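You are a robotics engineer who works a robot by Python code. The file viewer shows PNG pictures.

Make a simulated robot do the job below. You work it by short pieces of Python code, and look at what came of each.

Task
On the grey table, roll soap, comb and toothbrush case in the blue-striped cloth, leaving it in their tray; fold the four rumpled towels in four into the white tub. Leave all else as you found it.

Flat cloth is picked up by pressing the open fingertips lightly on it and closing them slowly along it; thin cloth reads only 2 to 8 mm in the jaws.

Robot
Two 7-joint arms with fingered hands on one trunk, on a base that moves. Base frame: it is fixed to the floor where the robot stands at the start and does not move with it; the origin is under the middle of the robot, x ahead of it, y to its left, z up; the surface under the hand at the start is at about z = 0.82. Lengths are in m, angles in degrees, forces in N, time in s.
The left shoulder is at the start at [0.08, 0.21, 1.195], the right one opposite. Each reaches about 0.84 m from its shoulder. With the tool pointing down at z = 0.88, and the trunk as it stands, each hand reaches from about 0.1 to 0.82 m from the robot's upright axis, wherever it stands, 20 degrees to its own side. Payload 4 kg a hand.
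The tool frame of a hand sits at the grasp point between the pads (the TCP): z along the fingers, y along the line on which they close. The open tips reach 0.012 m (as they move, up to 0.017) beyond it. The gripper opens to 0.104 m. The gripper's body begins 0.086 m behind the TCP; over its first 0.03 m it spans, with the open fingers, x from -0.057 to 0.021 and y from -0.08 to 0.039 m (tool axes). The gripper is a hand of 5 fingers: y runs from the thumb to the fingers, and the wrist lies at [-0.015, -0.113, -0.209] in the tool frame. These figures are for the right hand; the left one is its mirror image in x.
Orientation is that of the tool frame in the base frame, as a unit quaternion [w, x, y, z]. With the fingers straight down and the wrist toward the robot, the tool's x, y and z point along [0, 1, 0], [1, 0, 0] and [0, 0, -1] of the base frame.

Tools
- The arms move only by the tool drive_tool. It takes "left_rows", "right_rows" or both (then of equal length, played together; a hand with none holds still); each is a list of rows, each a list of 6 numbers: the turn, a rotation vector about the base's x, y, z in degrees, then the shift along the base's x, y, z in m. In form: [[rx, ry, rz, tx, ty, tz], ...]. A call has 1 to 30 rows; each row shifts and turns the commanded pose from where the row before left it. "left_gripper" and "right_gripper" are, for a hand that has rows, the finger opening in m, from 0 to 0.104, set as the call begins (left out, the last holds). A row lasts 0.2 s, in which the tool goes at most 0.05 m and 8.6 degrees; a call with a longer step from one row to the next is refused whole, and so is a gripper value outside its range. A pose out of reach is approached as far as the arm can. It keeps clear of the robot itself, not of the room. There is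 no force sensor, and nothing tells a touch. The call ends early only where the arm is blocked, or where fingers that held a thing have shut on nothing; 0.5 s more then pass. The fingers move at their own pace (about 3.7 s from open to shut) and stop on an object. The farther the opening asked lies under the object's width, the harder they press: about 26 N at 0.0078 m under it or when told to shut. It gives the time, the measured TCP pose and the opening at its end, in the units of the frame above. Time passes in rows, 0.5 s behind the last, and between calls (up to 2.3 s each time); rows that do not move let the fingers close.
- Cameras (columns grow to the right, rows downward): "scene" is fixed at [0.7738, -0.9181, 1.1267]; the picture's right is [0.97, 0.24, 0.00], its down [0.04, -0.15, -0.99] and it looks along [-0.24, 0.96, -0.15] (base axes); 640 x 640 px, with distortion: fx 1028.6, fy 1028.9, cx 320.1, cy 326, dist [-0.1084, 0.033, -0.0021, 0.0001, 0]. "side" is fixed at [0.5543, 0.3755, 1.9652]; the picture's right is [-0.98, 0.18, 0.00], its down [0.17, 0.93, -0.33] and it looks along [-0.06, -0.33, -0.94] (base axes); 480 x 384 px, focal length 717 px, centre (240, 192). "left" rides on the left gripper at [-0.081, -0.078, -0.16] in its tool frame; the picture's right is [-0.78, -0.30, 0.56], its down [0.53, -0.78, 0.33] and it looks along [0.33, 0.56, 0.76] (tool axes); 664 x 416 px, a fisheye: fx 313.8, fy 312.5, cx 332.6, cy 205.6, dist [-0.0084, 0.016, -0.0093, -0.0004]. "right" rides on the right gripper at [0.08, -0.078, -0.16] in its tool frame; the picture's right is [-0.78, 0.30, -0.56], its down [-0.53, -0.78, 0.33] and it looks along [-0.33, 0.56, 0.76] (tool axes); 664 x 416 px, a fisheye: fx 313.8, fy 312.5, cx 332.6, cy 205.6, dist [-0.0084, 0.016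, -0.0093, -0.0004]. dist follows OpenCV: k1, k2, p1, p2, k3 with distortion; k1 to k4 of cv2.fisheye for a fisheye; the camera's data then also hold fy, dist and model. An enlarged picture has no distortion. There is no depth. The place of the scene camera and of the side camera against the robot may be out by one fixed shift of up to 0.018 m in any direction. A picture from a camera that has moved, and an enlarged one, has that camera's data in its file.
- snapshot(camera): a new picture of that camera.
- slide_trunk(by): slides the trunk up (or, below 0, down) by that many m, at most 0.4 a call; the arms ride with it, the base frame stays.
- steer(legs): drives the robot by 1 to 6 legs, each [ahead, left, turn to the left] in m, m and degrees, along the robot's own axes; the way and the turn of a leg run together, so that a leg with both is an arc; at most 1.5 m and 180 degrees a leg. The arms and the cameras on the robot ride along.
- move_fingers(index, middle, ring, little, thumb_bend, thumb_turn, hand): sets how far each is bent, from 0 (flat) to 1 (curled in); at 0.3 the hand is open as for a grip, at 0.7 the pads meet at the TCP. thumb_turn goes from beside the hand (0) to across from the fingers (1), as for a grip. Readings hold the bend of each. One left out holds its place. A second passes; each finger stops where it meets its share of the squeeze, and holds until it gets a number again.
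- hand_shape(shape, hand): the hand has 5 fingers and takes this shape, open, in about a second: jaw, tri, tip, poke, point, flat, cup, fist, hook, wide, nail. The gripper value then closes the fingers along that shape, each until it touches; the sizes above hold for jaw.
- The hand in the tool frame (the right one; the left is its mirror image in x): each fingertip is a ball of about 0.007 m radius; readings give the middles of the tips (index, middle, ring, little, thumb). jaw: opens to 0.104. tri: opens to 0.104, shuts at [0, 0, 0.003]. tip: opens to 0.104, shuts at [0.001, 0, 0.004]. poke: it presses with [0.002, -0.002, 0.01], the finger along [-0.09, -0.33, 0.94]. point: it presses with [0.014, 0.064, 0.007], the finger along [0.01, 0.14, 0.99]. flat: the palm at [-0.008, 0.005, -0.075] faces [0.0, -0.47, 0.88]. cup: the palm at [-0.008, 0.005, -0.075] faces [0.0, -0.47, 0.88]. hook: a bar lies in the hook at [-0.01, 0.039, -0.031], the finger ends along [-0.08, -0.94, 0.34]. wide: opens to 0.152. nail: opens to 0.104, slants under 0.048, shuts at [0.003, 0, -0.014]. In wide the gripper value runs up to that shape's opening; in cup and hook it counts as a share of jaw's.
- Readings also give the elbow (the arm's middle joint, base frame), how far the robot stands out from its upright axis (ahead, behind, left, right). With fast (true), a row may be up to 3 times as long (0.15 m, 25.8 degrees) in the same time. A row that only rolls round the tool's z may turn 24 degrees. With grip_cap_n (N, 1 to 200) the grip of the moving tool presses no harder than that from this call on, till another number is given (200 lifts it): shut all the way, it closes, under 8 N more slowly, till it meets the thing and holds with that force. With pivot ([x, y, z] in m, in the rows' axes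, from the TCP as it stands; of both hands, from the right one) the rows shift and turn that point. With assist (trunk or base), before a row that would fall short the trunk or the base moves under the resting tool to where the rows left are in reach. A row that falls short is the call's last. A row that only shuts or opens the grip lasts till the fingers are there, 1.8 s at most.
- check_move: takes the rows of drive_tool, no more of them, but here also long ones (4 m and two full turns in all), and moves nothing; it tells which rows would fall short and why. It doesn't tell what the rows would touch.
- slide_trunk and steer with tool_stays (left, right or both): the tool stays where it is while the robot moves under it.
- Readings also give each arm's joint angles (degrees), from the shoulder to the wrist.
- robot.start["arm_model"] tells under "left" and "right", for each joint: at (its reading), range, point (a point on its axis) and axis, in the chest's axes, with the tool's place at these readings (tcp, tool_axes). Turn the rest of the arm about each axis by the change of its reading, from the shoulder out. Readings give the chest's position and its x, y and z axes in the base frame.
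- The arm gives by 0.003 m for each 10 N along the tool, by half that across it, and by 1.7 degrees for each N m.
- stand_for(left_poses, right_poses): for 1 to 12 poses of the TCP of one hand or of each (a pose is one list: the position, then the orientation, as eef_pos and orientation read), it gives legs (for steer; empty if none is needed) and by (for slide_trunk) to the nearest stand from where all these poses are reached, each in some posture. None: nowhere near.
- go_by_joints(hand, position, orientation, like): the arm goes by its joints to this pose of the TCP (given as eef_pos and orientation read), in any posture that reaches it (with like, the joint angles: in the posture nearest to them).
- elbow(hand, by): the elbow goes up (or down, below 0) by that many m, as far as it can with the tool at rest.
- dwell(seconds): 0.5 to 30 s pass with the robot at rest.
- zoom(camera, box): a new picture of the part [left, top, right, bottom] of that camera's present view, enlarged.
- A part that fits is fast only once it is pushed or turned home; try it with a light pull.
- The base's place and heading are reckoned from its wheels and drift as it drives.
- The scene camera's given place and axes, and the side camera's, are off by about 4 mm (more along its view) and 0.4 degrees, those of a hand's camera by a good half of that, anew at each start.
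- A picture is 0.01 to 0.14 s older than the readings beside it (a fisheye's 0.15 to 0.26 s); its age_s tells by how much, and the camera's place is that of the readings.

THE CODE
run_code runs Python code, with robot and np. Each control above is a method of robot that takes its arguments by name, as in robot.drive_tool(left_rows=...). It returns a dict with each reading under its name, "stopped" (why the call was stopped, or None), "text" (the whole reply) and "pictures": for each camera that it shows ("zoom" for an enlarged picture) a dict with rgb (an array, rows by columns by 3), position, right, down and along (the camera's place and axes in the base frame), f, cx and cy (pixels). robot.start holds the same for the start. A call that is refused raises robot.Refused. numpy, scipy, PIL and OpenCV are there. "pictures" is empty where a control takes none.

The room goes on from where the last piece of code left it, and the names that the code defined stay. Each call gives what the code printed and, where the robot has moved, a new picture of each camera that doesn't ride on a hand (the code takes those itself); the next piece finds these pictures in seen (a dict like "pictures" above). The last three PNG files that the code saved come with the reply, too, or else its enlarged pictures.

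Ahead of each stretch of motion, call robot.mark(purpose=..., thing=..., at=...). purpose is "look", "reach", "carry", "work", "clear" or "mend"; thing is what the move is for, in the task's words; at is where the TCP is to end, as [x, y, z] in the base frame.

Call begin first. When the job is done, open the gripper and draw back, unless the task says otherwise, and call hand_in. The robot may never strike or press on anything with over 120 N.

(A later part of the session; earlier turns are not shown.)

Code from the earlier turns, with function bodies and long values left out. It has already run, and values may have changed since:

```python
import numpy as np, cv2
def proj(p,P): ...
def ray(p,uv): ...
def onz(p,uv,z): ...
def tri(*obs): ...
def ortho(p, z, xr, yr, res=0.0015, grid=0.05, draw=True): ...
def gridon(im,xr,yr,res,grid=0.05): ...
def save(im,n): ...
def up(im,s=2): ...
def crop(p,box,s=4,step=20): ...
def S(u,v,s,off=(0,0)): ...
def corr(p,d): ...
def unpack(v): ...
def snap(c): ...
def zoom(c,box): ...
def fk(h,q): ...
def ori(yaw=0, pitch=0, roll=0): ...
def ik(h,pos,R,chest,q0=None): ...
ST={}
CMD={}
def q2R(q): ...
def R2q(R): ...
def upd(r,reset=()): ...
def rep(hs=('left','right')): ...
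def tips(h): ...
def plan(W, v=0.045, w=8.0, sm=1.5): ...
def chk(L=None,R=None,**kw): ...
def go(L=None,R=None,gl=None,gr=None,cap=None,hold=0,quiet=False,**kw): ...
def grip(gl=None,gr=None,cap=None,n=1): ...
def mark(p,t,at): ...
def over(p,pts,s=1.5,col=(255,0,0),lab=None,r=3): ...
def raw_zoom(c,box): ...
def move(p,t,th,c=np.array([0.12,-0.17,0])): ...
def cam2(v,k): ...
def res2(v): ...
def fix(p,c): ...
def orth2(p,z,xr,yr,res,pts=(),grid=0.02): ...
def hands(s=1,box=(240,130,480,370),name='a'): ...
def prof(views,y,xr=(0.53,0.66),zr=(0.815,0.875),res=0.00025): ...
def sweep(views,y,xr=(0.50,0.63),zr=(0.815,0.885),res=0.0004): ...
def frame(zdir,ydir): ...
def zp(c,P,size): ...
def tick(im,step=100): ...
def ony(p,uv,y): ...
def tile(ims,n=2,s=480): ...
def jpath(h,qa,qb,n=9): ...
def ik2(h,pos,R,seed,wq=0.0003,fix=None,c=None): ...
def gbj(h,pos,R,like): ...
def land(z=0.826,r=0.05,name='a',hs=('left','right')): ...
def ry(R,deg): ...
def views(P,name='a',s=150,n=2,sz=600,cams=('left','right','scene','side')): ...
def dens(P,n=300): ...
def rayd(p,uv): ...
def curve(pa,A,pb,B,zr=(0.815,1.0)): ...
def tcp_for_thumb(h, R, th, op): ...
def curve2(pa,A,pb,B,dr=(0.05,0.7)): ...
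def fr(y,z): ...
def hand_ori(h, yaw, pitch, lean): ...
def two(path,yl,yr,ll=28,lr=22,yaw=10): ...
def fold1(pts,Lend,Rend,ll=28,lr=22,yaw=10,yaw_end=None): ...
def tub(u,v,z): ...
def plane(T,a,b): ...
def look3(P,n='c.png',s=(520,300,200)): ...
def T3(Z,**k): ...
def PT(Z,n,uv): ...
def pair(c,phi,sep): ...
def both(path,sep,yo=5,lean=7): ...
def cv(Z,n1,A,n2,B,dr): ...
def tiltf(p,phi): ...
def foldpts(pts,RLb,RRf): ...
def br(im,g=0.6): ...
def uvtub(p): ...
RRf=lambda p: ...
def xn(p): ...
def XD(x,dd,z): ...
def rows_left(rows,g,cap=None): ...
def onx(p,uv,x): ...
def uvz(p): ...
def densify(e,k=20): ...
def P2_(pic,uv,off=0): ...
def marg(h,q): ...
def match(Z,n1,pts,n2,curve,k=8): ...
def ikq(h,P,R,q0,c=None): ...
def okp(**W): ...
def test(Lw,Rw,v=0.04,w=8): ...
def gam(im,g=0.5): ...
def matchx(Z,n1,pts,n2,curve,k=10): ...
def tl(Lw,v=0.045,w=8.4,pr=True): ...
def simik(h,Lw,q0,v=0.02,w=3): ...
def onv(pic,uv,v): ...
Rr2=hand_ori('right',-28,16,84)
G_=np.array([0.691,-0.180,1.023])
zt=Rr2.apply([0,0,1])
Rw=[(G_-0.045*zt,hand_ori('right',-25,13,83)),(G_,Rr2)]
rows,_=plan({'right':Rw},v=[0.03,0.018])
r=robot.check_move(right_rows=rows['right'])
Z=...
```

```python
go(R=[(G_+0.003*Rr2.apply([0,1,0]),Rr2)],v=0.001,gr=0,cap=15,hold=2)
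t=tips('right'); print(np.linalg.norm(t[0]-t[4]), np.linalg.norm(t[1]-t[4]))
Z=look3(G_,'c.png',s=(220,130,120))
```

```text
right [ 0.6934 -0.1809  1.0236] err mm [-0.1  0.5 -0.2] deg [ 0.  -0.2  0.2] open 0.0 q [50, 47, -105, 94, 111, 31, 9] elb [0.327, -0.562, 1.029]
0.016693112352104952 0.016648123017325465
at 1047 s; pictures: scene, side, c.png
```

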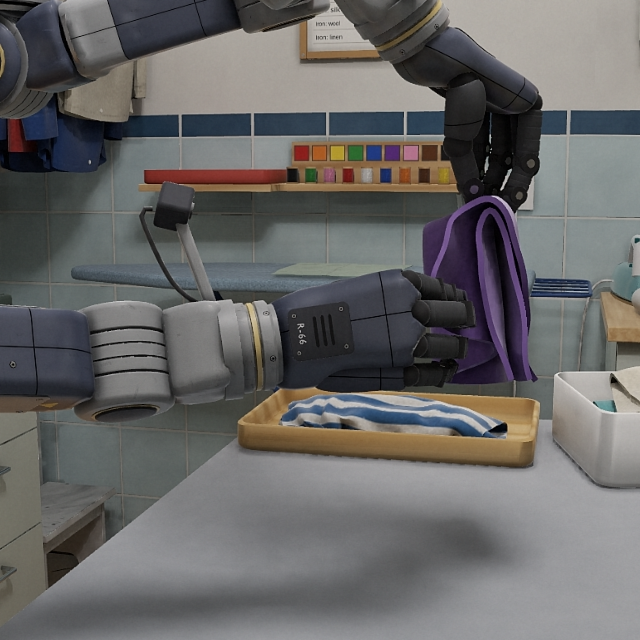

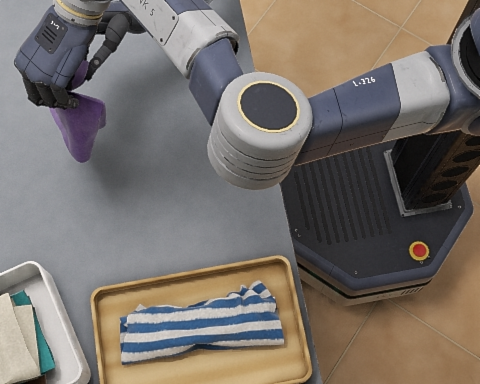

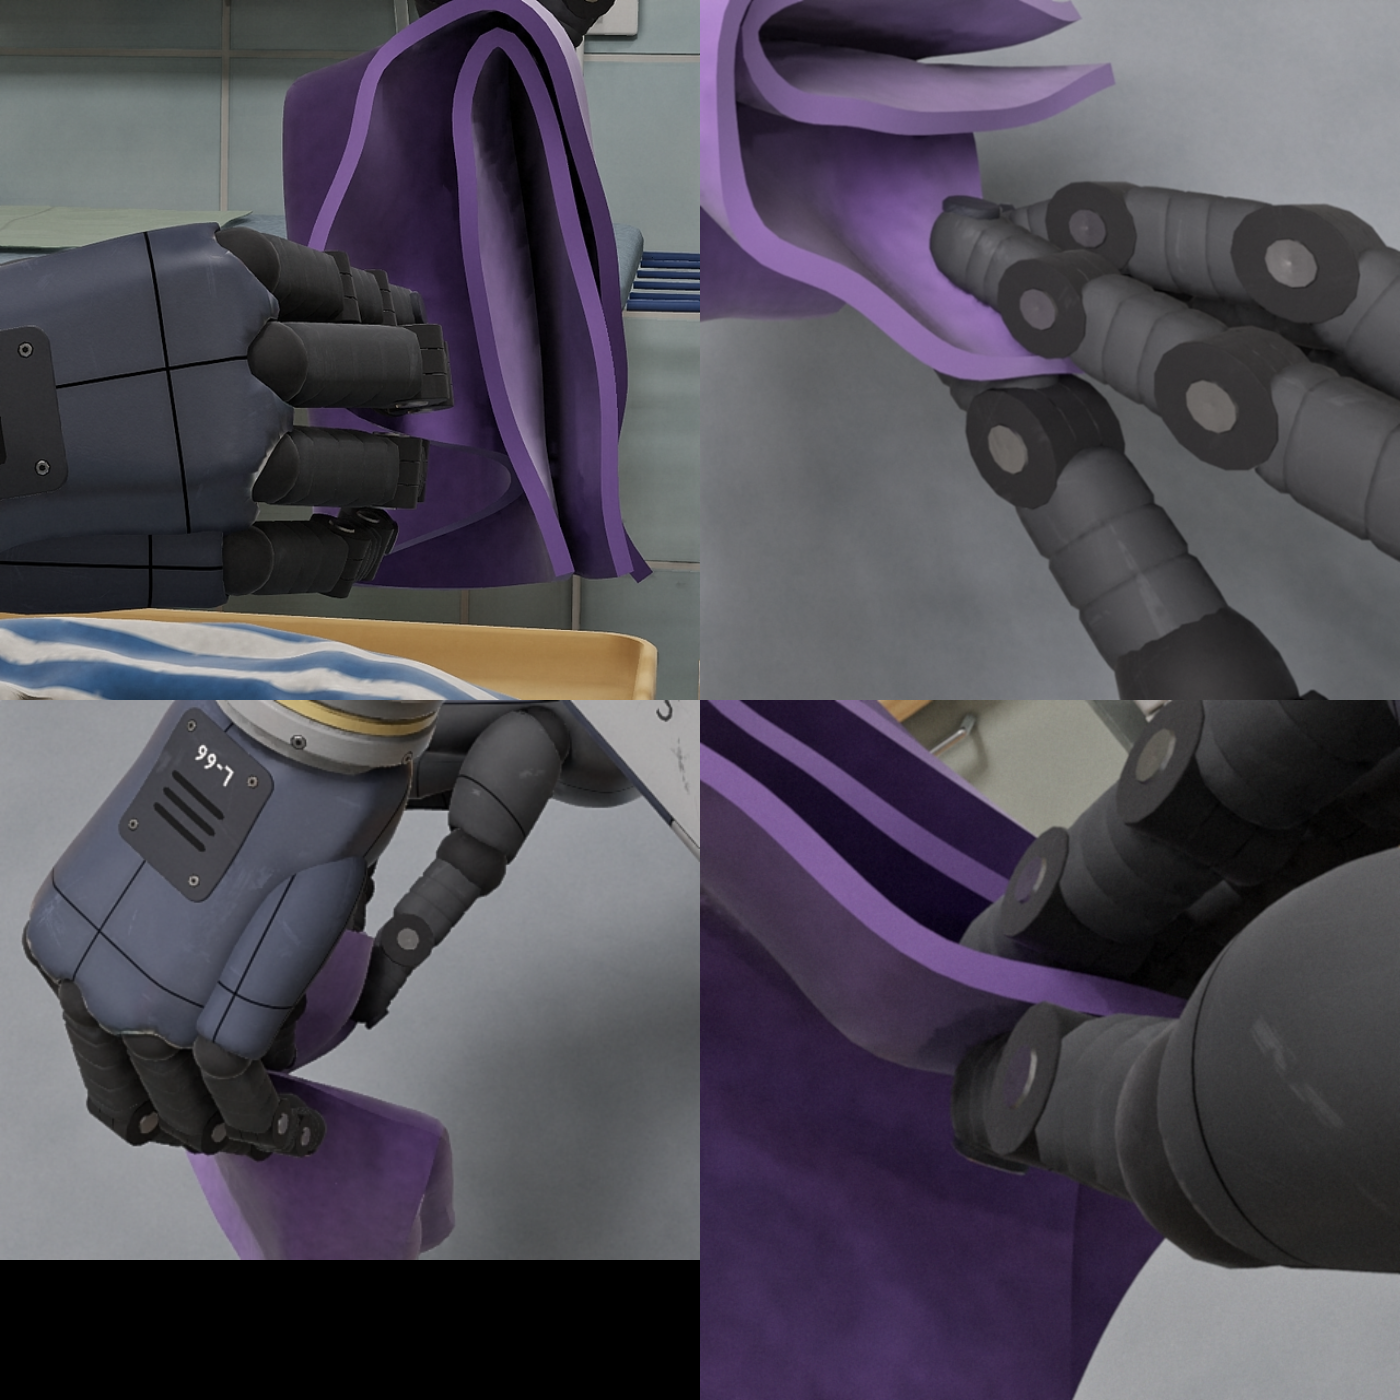

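```python
pl=CMD['left'][0].copy(); RL_=CMD['left'][1]; pr=CMD['right'][0].copy()
Lw=[((0.735,-0.055,1.105),ori(22,3,0)),((0.71,-0.02,1.06),hand_ori('left',-2,5,32)),((0.66,-0.03,0.995),hand_ori('left',10,5,66))]
Rw=[((0.685,-0.215,1.055),hand_ori('right',-18,2,76)),((0.665,-0.265,1.135),hand_ori('right',2,-14,50)),((0.65,-0.28,1.175),hand_ori('right',25,-20,28))]
if test(Lw,Rw,v=0.035,w=8):
    mark('mend','purple towel',Rw[-1][0])
    grip(gl=0.03,n=2)
    go(L=Lw,R=Rw,v=0.035,w=8)
```

```text
14 0.094 0.308 right hand would fall short: row 6, 7, 8, 9, 10, 11, 12, 13, 14 (row 6: the arm would meet the robot's body; short by 0.015 m and 6.0 degrees; another posture of the arm reaches the last pose; with assist the robot looks for a place from which the rows are in
at 1049 s; pictures: scene, side
```

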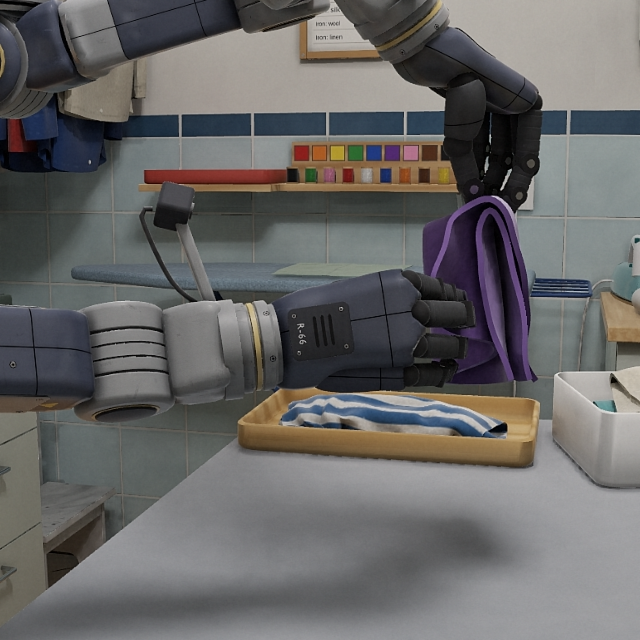

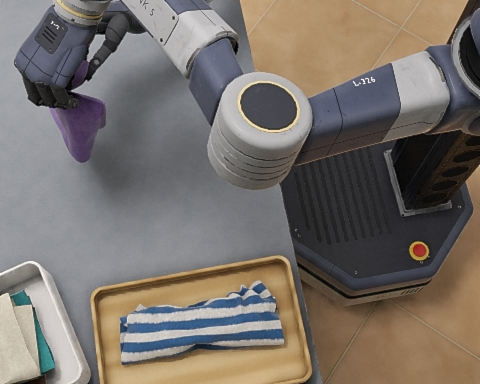

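```python
P=np.array(ST['right_eef_pos'])+[0,0,-0.17]
Z=look3(P,'c.png',s=(600,240,180))
```

```text
at 1049 s; pictures: c.png
```

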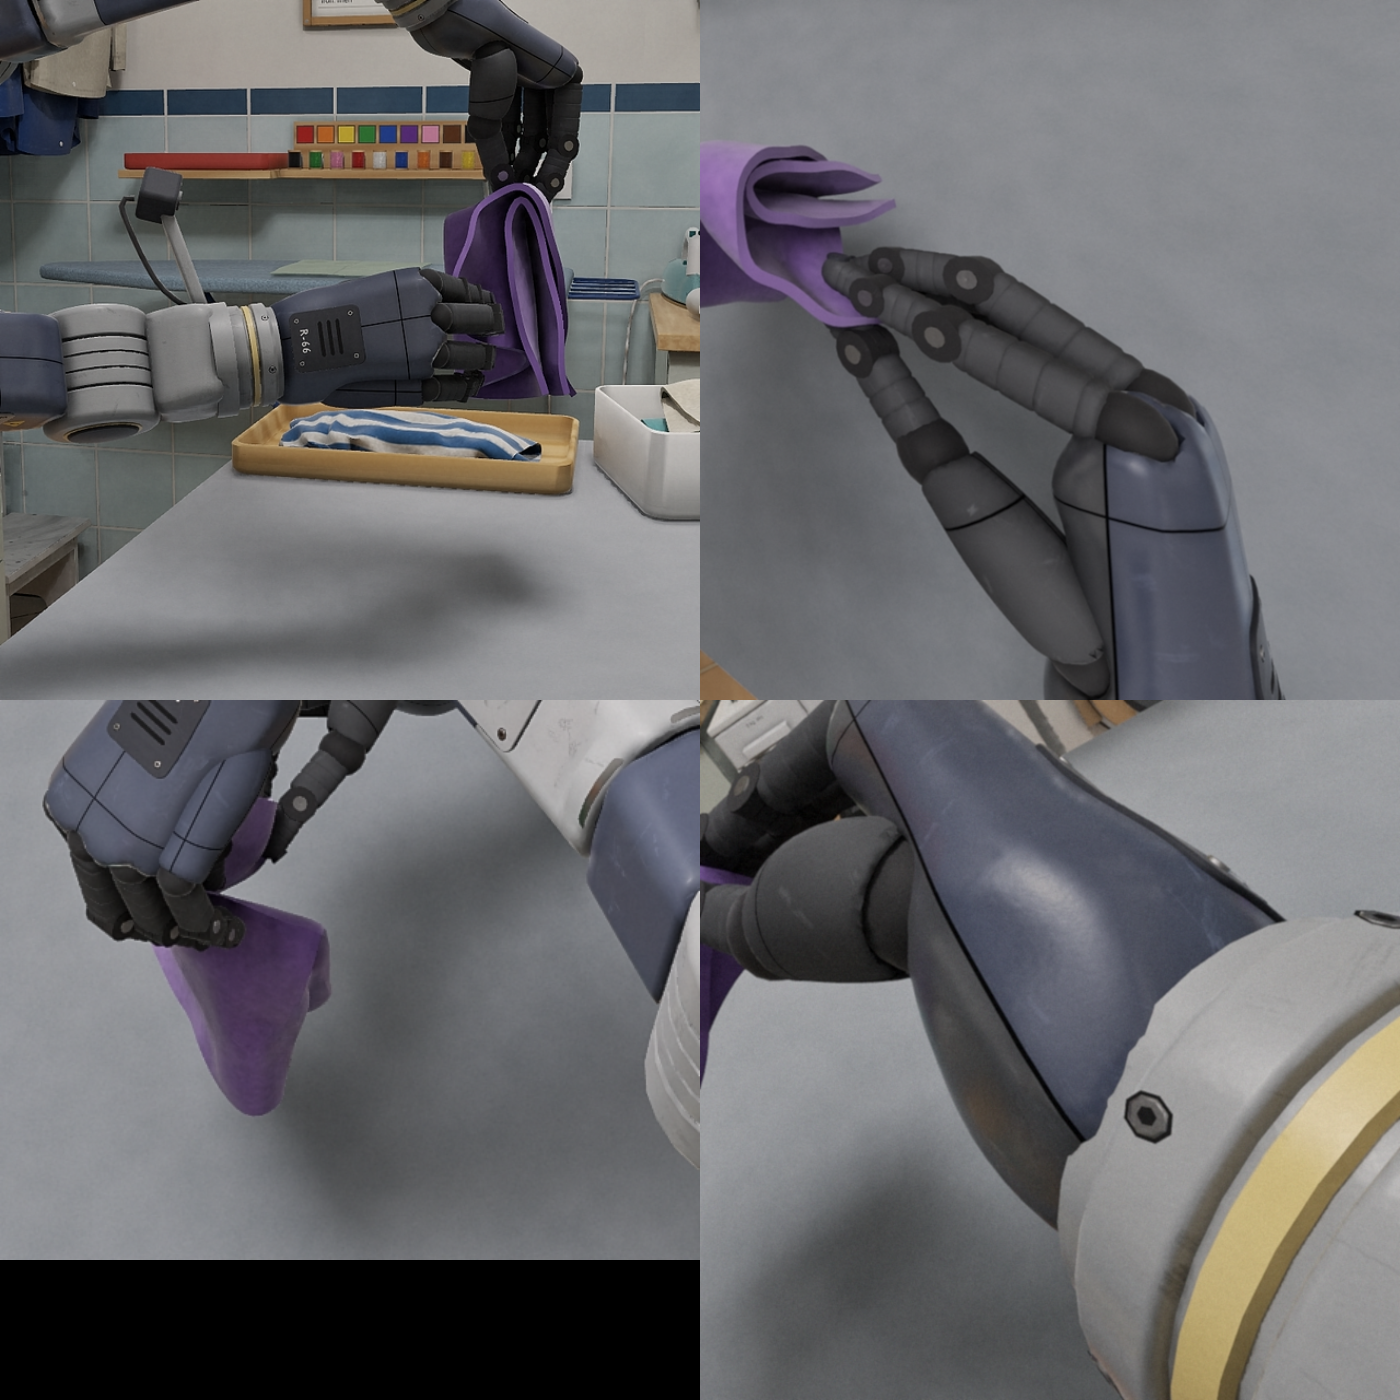

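```python
Lw=[((0.735,-0.055,1.105),ori(22,3,0)),((0.71,-0.02,1.06),hand_ori('left',-2,5,32)),((0.66,-0.03,0.995),hand_ori('left',10,5,66))]
cands=[[((0.678,-0.265,1.04),hand_ori('right',-12,2,80)),((0.665,-0.29,1.125),hand_ori('right',6,-12,55)),((0.65,-0.29,1.175),hand_ori('right',25,-20,28))],
       [((0.678,-0.275,1.035),hand_ori('right',-10,0,80)),((0.67,-0.32,1.12),hand_ori('right',10,-5,58)),((0.66,-0.31,1.175),hand_ori('right',28,-18,30))],
       [((0.678,-0.275,1.035),hand_ori('right',-10,0,82)),((0.67,-0.32,1.12),hand_ori('right',20,0,70)),((0.66,-0.31,1.175),hand_ori('right',35,-15,35))]]
for Rw in cands: test(Lw,Rw,v=0.035,w=8)
```

```text
14 0.094 0.316 every row is in reach
15 0.094 0.333 every row is in reach
15 0.094 0.333 every row is in reach
at 1049 s; pictures: scene, side
```

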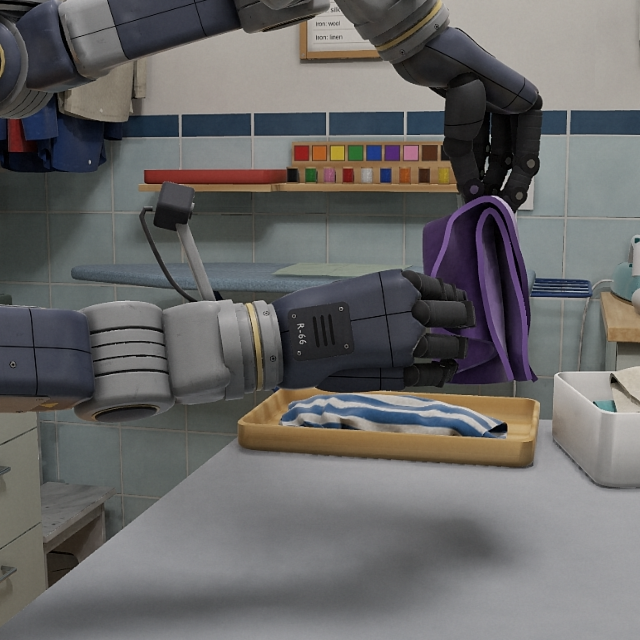

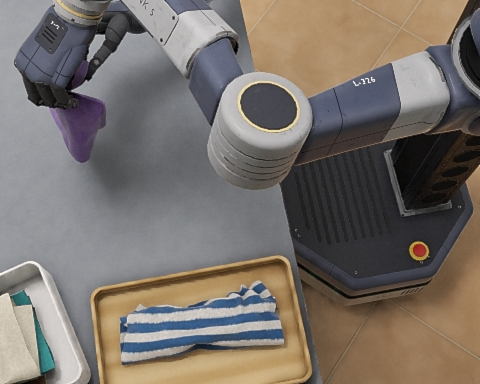

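```python
Rw=cands[0]
mark('mend','purple towel',Rw[-1][0])
grip(gl=0.03,n=2)
go(L=Lw,R=Rw,v=0.035,w=8)
```

```text
left [ 0.7188 -0.1215  1.0921] err mm [-1.2 -1.5  2.1] deg [-0.5 -0.2 -0.2] open 0.0319 q [6, 105, -97, 69, 67, -95, 95] elb [0.484, 0.09, 1.309]
left [ 0.6581 -0.0309  0.9968] err mm [-1.9 -0.9  1.8] deg [-0.4  0.1 -0.2] open 0.0316 q [64, 50, -78, 80, 116, -52, -3] elb [0.281, 0.255, 1.032]
right [ 0.6502 -0.2883  1.1757] err mm [0.2 1.7 0.7] deg [-0.1 -0.1 -0.1] open 0.0 q [38, 103, -76, 67, 117, -85, 22] elb [0.416, -0.574, 1.294]
at 1054 s; pictures: scene, side
```

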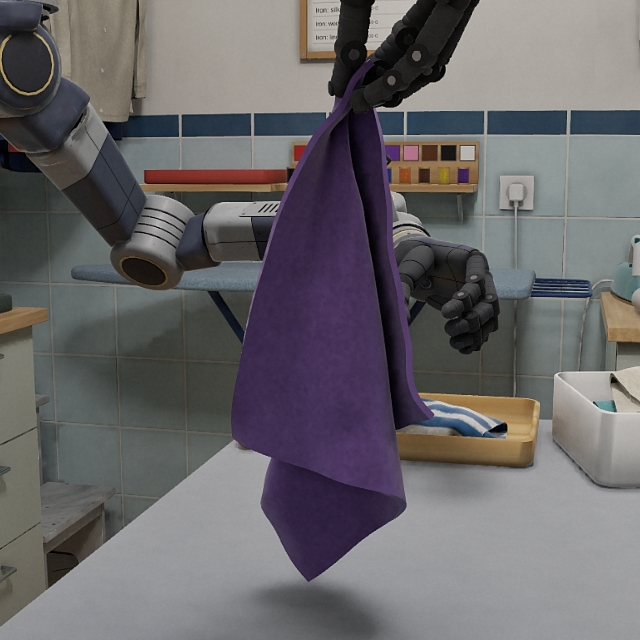

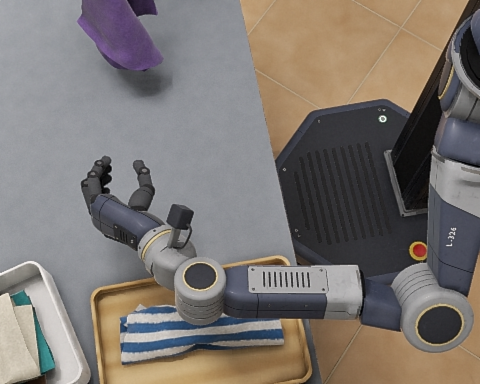

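```python
P=np.array(ST['right_eef_pos'])+[0,0,-0.17]
Z=look3(P,'c.png',s=(600,240,180))
```

```text
at 1055 s; pictures: c.png
```

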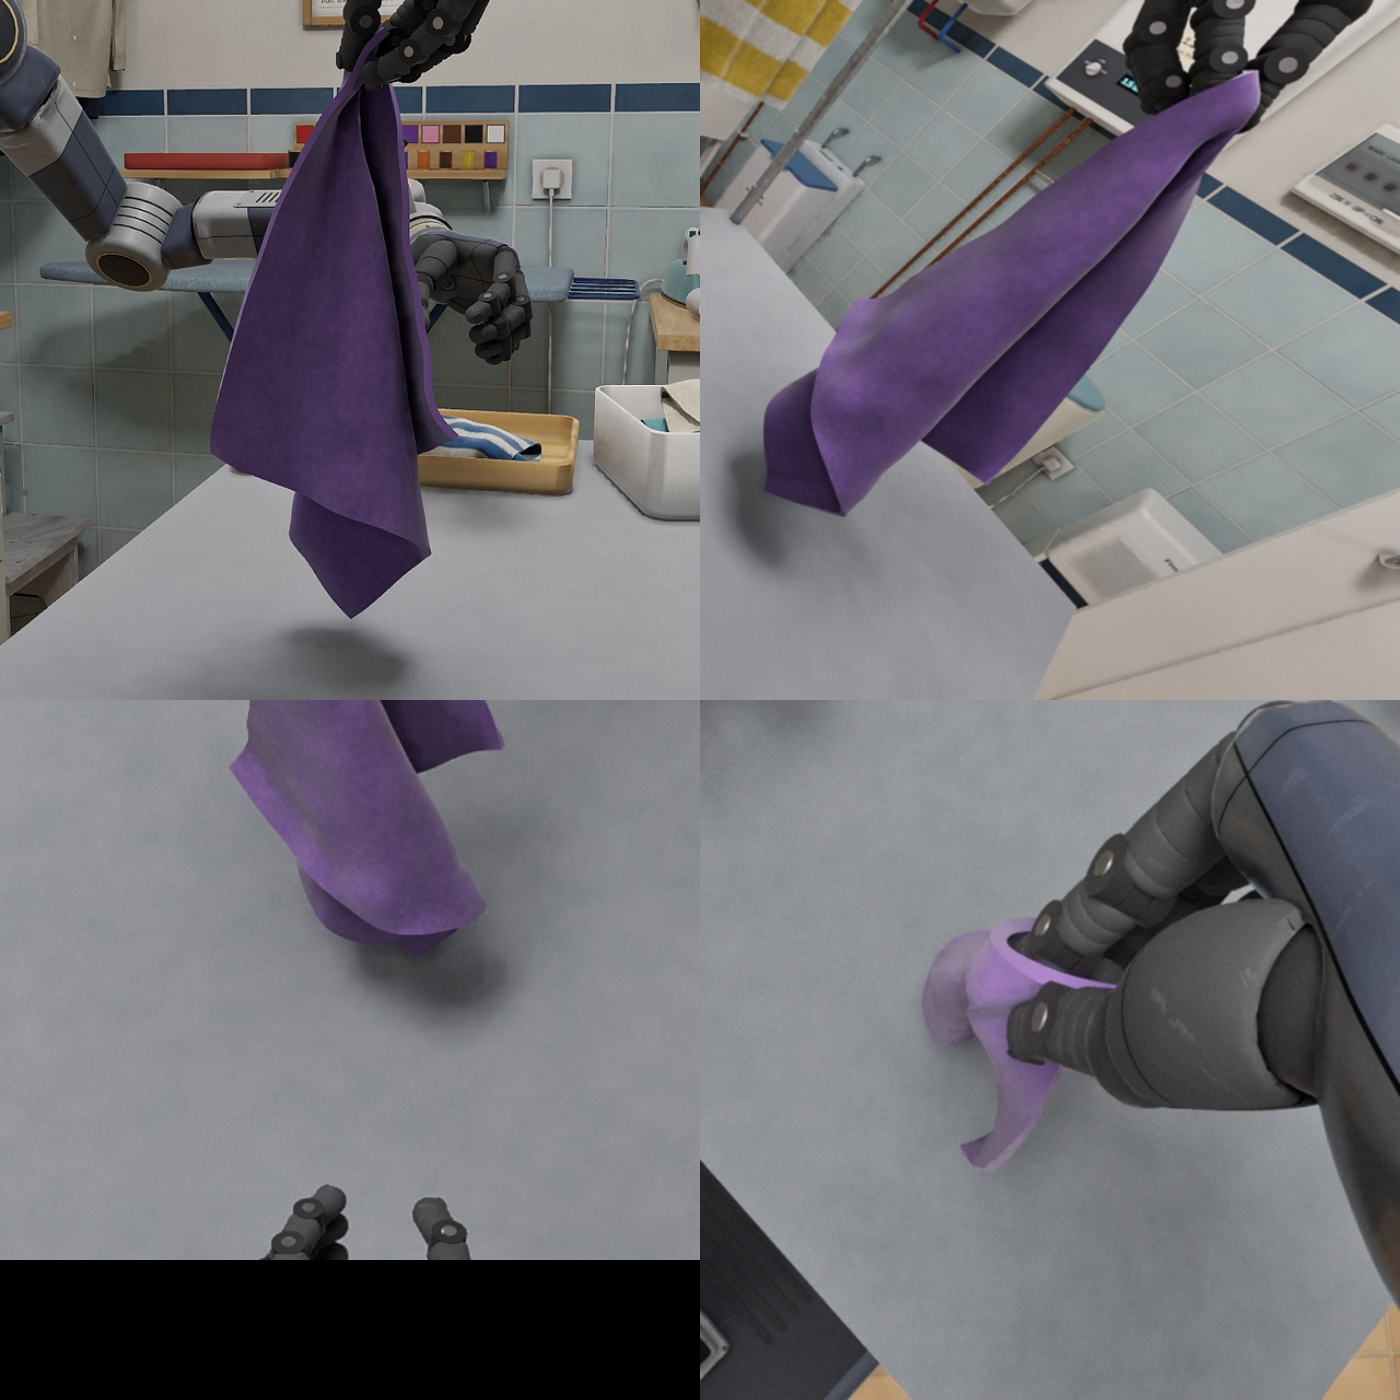

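```python
Q_=T3(Z,a=(456,437),b=(857,298),c=(231,767)); Pc=T3(Z,a=(212,455),b=(985,483),c=(500,748))
print('lower edge'); match(Z,'c',[(255,805),(280,840),(300,865)],'b',[(857,298),(845,322),(832,342),(818,368),(812,400),(820,450)])
print('held edge'); match(Z,'a',[(440,420),(428,390),(423,340)],'c',[(231,767),(245,745),(250,720),(250,702)])
pr=CMD['right'][0]; print(Q_-pr)
for P,o in [((0.60,-0.30,1.175),(125,-20,28)),((0.58,-0.30,1.175),(130,-20,20)),((0.60,-0.30,1.175),(130,-12,15))]:
    print(P,o,(np.array(P)+hand_ori('right',*o).apply([-0.015,-0.113,-0.209])).round(2),okp(right=[(((np.array(P)+pr)/2),hand_ori('right',75,o[1],o[2])),(P,hand_ori('right',*o))]))
```

```text
[ 0.703  -0.3018  0.9733] [0.0025 0.0016 0.002 ]
[ 0.5634 -0.3015  0.953 ] [0.0027 0.0017 0.0043]
lower edge
(255, 805) [([856.0, 301.0], [0.693, -0.268, 0.985], 0.1)]
(280, 840) [([848.0, 316.0], [0.684, -0.248, 0.983], 0.0)]
(300, 865) [([835.0, 337.0], [0.677, -0.239, 0.97], 0.1), ([834.0, 340.0], [0.677, -0.241, 0.967], 0.1)]
held edge
(440, 420) [([247.0, 736.0], [0.693, -0.311, 0.983], 0.1)]
(428, 390) [([250.0, 704.0], [0.687, -0.317, 1.001], 0.1), ([250.0, 702.0], [0.687, -0.318, 1.001], 0.1)]
(423, 340) [([250.0, 702.0], [0.683, -0.301, 1.025], 1.2)]
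[ 0.05303062 -0.01181689 -0.20170634]
(0.6, -0.3, 1.175) (125, -20, 28) [ 0.72 -0.27  1.38] (10, "right hand would fall short: row 8, 9, 10 (row 8: the arm would meet the robot's body; short by 0.003 m and 6.0 degrees; the last pose is in reach with the trunk moved by")
(0.58, -0.3, 1.175) (130, -20, 20) [ 0.67 -0.28  1.39] (11, "right hand would fall short: row 11 (row 11: the arm would meet the robot's body; short by 0.004 m and 6.0 degrees; the last pose is in reach with the trunk moved by 0.05")
(0.6, -0.3, 1.175) (130, -12, 15) [ 0.7  -0.31  1.39] (11, 'every row is in reach')
at 1057 s; pictures: scene, side
```

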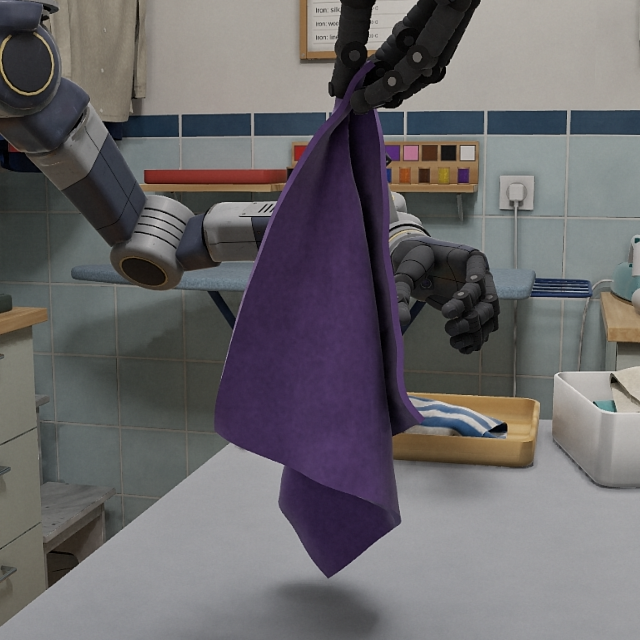

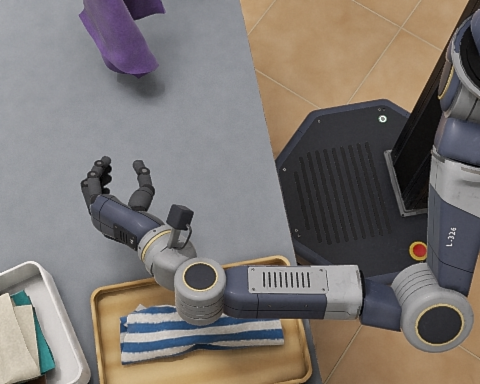

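```python
Rw=[((0.625,-0.295,1.174),hand_ori('right',78,-14,18)),((0.60,-0.295,1.172),hand_ori('right',134,-12,14))]
Lw=[((0.66,-0.08,0.985),hand_ori('left',22,2,74)),((0.655,-0.145,0.975),hand_ori('left',32,0,82))]
if test(Lw,Rw,w=6.5):
    mark('mend','purple towel',Lw[-1][0])
    go(L=Lw,R=Rw,w=6.5,sm=3)
```

```text
20 0.254 0.316 every row is in reach
left [ 0.6537 -0.1457  0.9766] err mm [-1.3 -0.7  1.6] deg [-0.2  0.1 -0.5] open 0.0316 q [32, 51, -67, 50, 134, -70, -14] elb [0.382, 0.178, 1.033]
right [ 0.6003 -0.2953  1.1719] err mm [ 0.3 -0.3 -0.1] deg [-0.1  0.3 -0.9] open 0.0 q [18, 112, -94, 51, 135, -115, -85] elb [0.456, -0.482, 1.342]
at 1065 s; pictures: scene, side
```

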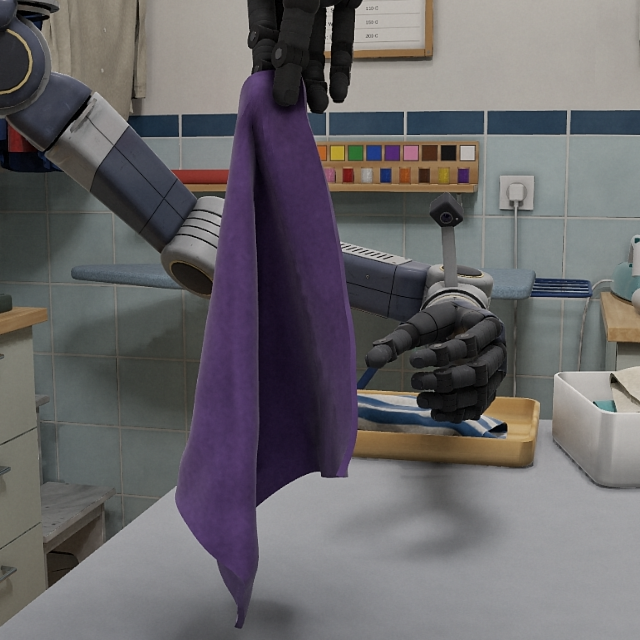

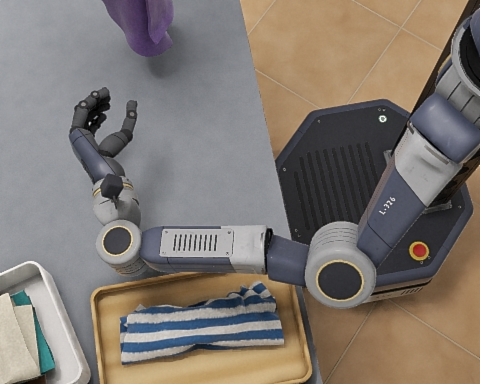

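```python
Z=look3((0.61,-0.24,0.97),'c.png',s=(420,200,180))
```

```text
at 1065 s; pictures: c.png
```

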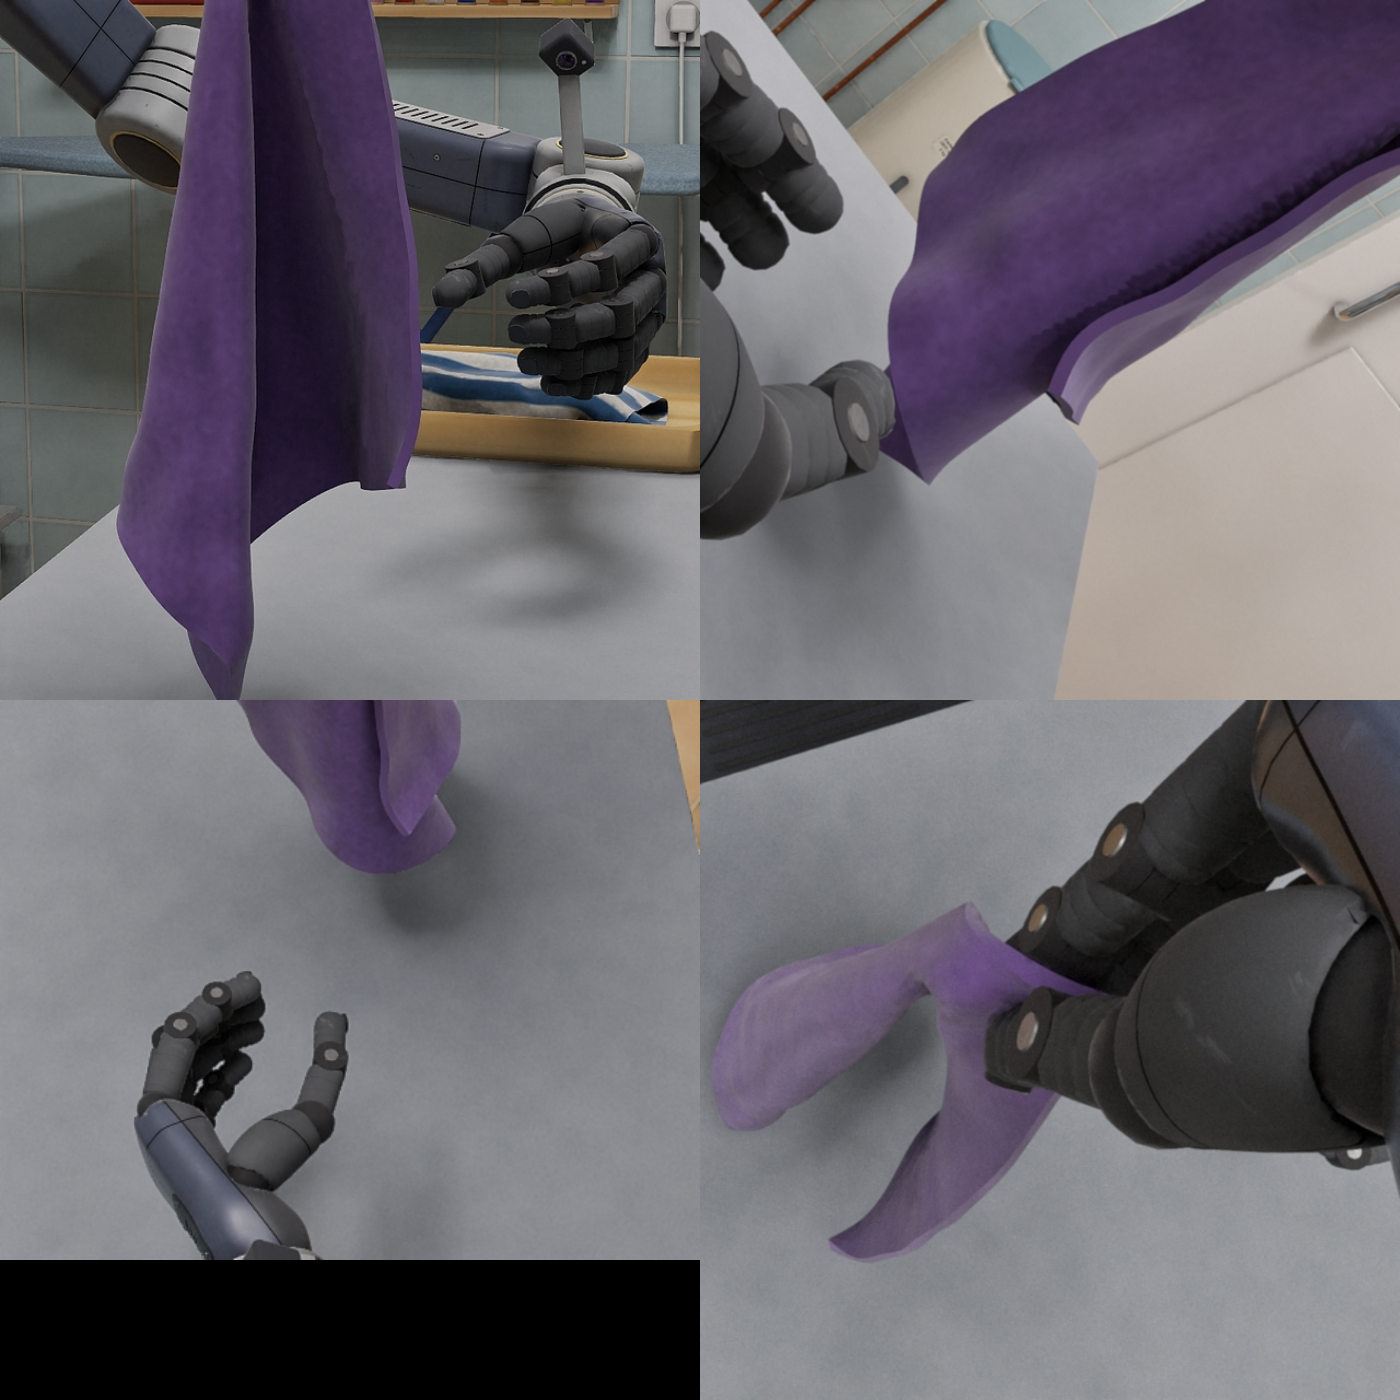

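```python
Q_=T3(Z,b=(1078,419),c=(408,834))
print('lower'); match(Z,'c',[(420,815),(436,793),(455,765)],'b',[(1078,419),(1065,405),(1048,393)])
print('held'); match(Z,'b',[(1060,385),(1075,350),(1110,320),(1170,293),(1260,235)],'c',[(408,834),(392,818),(383,795),(384,760),(378,730),(378,702)])
Z=look3((0.585,-0.25,0.975),'c.png',s=(420,200,180))
```

```text
[ 0.5771 -0.2365  0.971 ] [0.0048 0.0048]
lower
(420, 815) [([1056.0, 399.0], [0.574, -0.257, 0.959], 0.1)]
(436, 793) [([1068.0, 408.0], [0.564, -0.272, 0.953], 0.1)]
(455, 765) [([1078.0, 419.0], [0.552, -0.292, 0.945], 0.3)]
held
(1060, 385) [([406.0, 832.0], [0.582, -0.242, 0.969], 0.2)]
(1075, 350) [([392.0, 818.0], [0.588, -0.246, 0.978], 0.1)]
(1110, 320) [([385.0, 801.0], [0.589, -0.248, 0.992], 0.2)]
(1170, 293) [([383.0, 782.0], [0.588, -0.246, 1.012], 0.1), ([384.0, 778.0], [0.588, -0.248, 1.011], 0.1)]
(1260, 235) [([378.0, 720.0], [0.585, -0.263, 1.039], 0.0)]
at 1065 s; pictures: c.png
```

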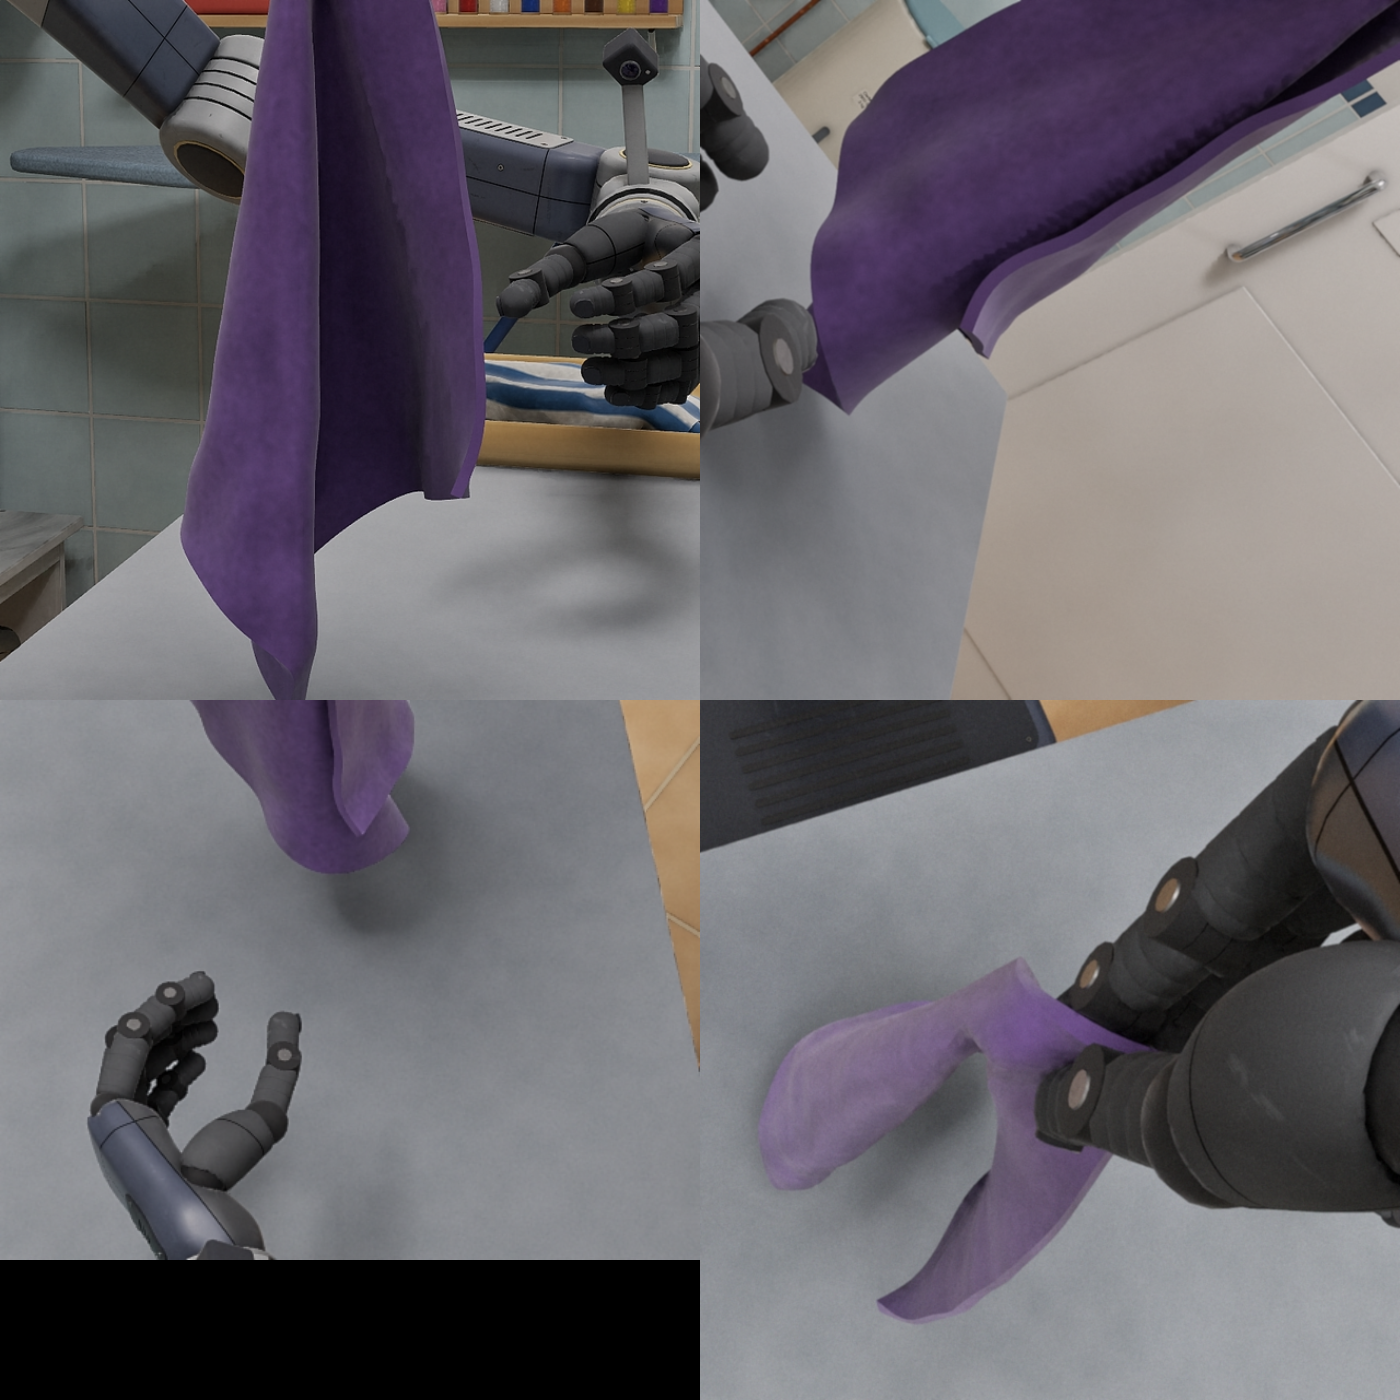

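```python
Rl=hand_ori('left',18,0,88); G_=np.array([0.580,-0.252,0.978]); zt=Rl.apply([0,0,1])
Lw=[(G_-0.045*zt,hand_ori('left',20,0,87)),(G_,Rl)]
if tl(Lw,v=[0.035,0.016],w=6):
    mark('mend','purple towel',G_)
    go(L=Lw,v=[0.035,0.016],w=6,gl=0.024)
    Z=look3(G_,'c.png',s=(250,130,100)); print(tips('left').round(3))
```

```text
7 every row is in reach
left [ 0.5784 -0.253   0.9794] err mm [-1.6 -1.   1.4] deg [-0.6  0.2 -0.3] open 0.0232 q [44, 30, -81, 82, 122, -37, -4] elb [0.292, 0.16, 0.968]
[[ 0.596 -0.263  0.985]
 [ 0.595 -0.263  0.969]
 [ 0.597 -0.259  0.952]
 [ 0.604 -0.248  0.937]
 [ 0.558 -0.25   0.979]]
at 1067 s; pictures: scene, side, c.png
```

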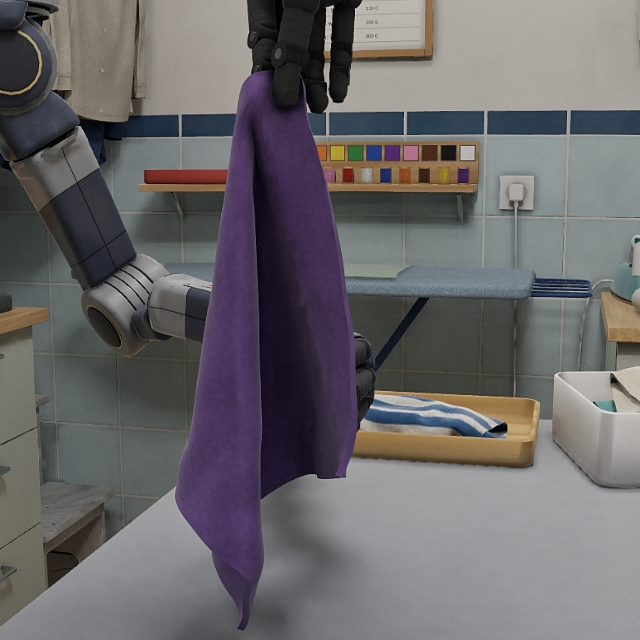

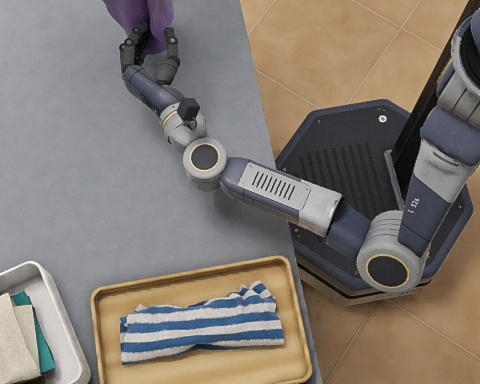

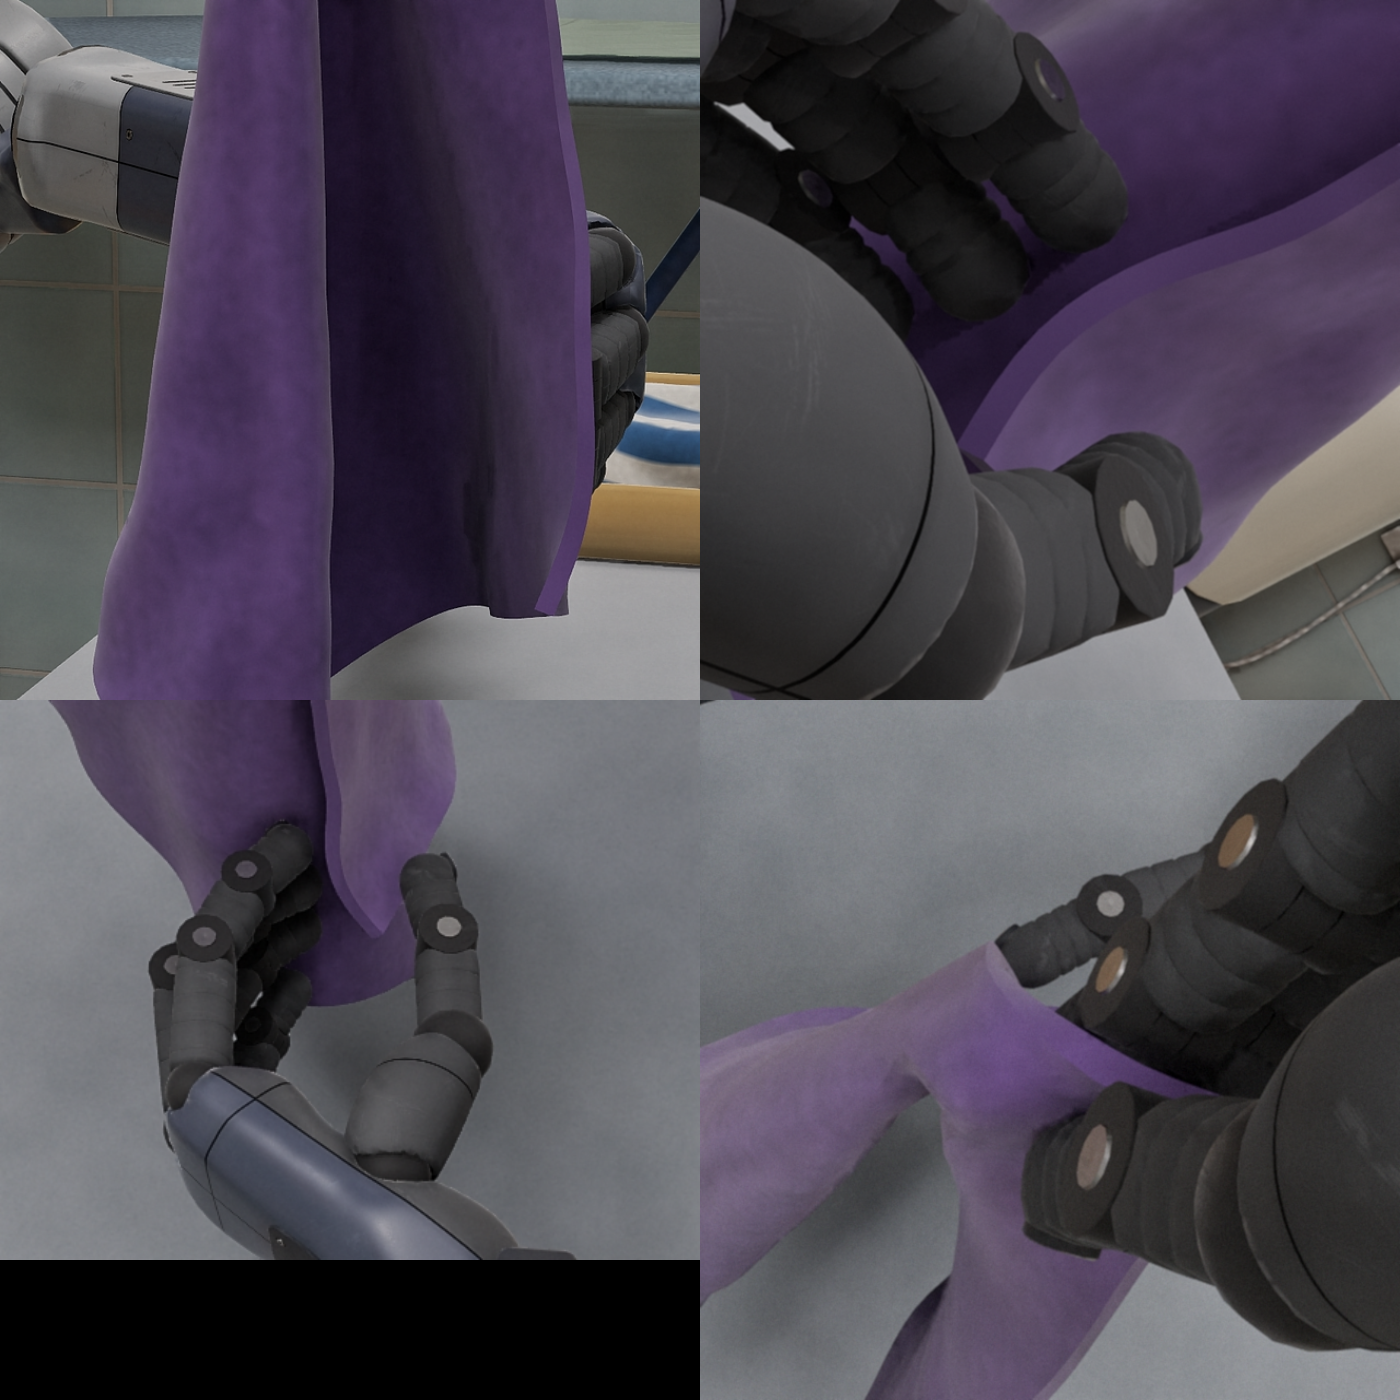

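```python
go(L=[(G_+[0.001,0,0],Rl)],v=0.0005,gl=0,cap=15,hold=2)
t=tips('left'); print(np.linalg.norm(t[0]-t[4]), np.linalg.norm(t[1]-t[4]))
Z=look3(G_,'c.png',s=(250,130,100))
```

```text
left [ 0.5799 -0.2533  0.9801] err mm [-1.1 -1.3  2.1] deg [-0.6  0.2 -0.3] open 0.0 q [44, 30, -81, 82, 122, -37, -4] elb [0.293, 0.16, 0.968]
0.011421471008587277 0.015295424152340446
at 1070 s; pictures: scene, side, c.png
```

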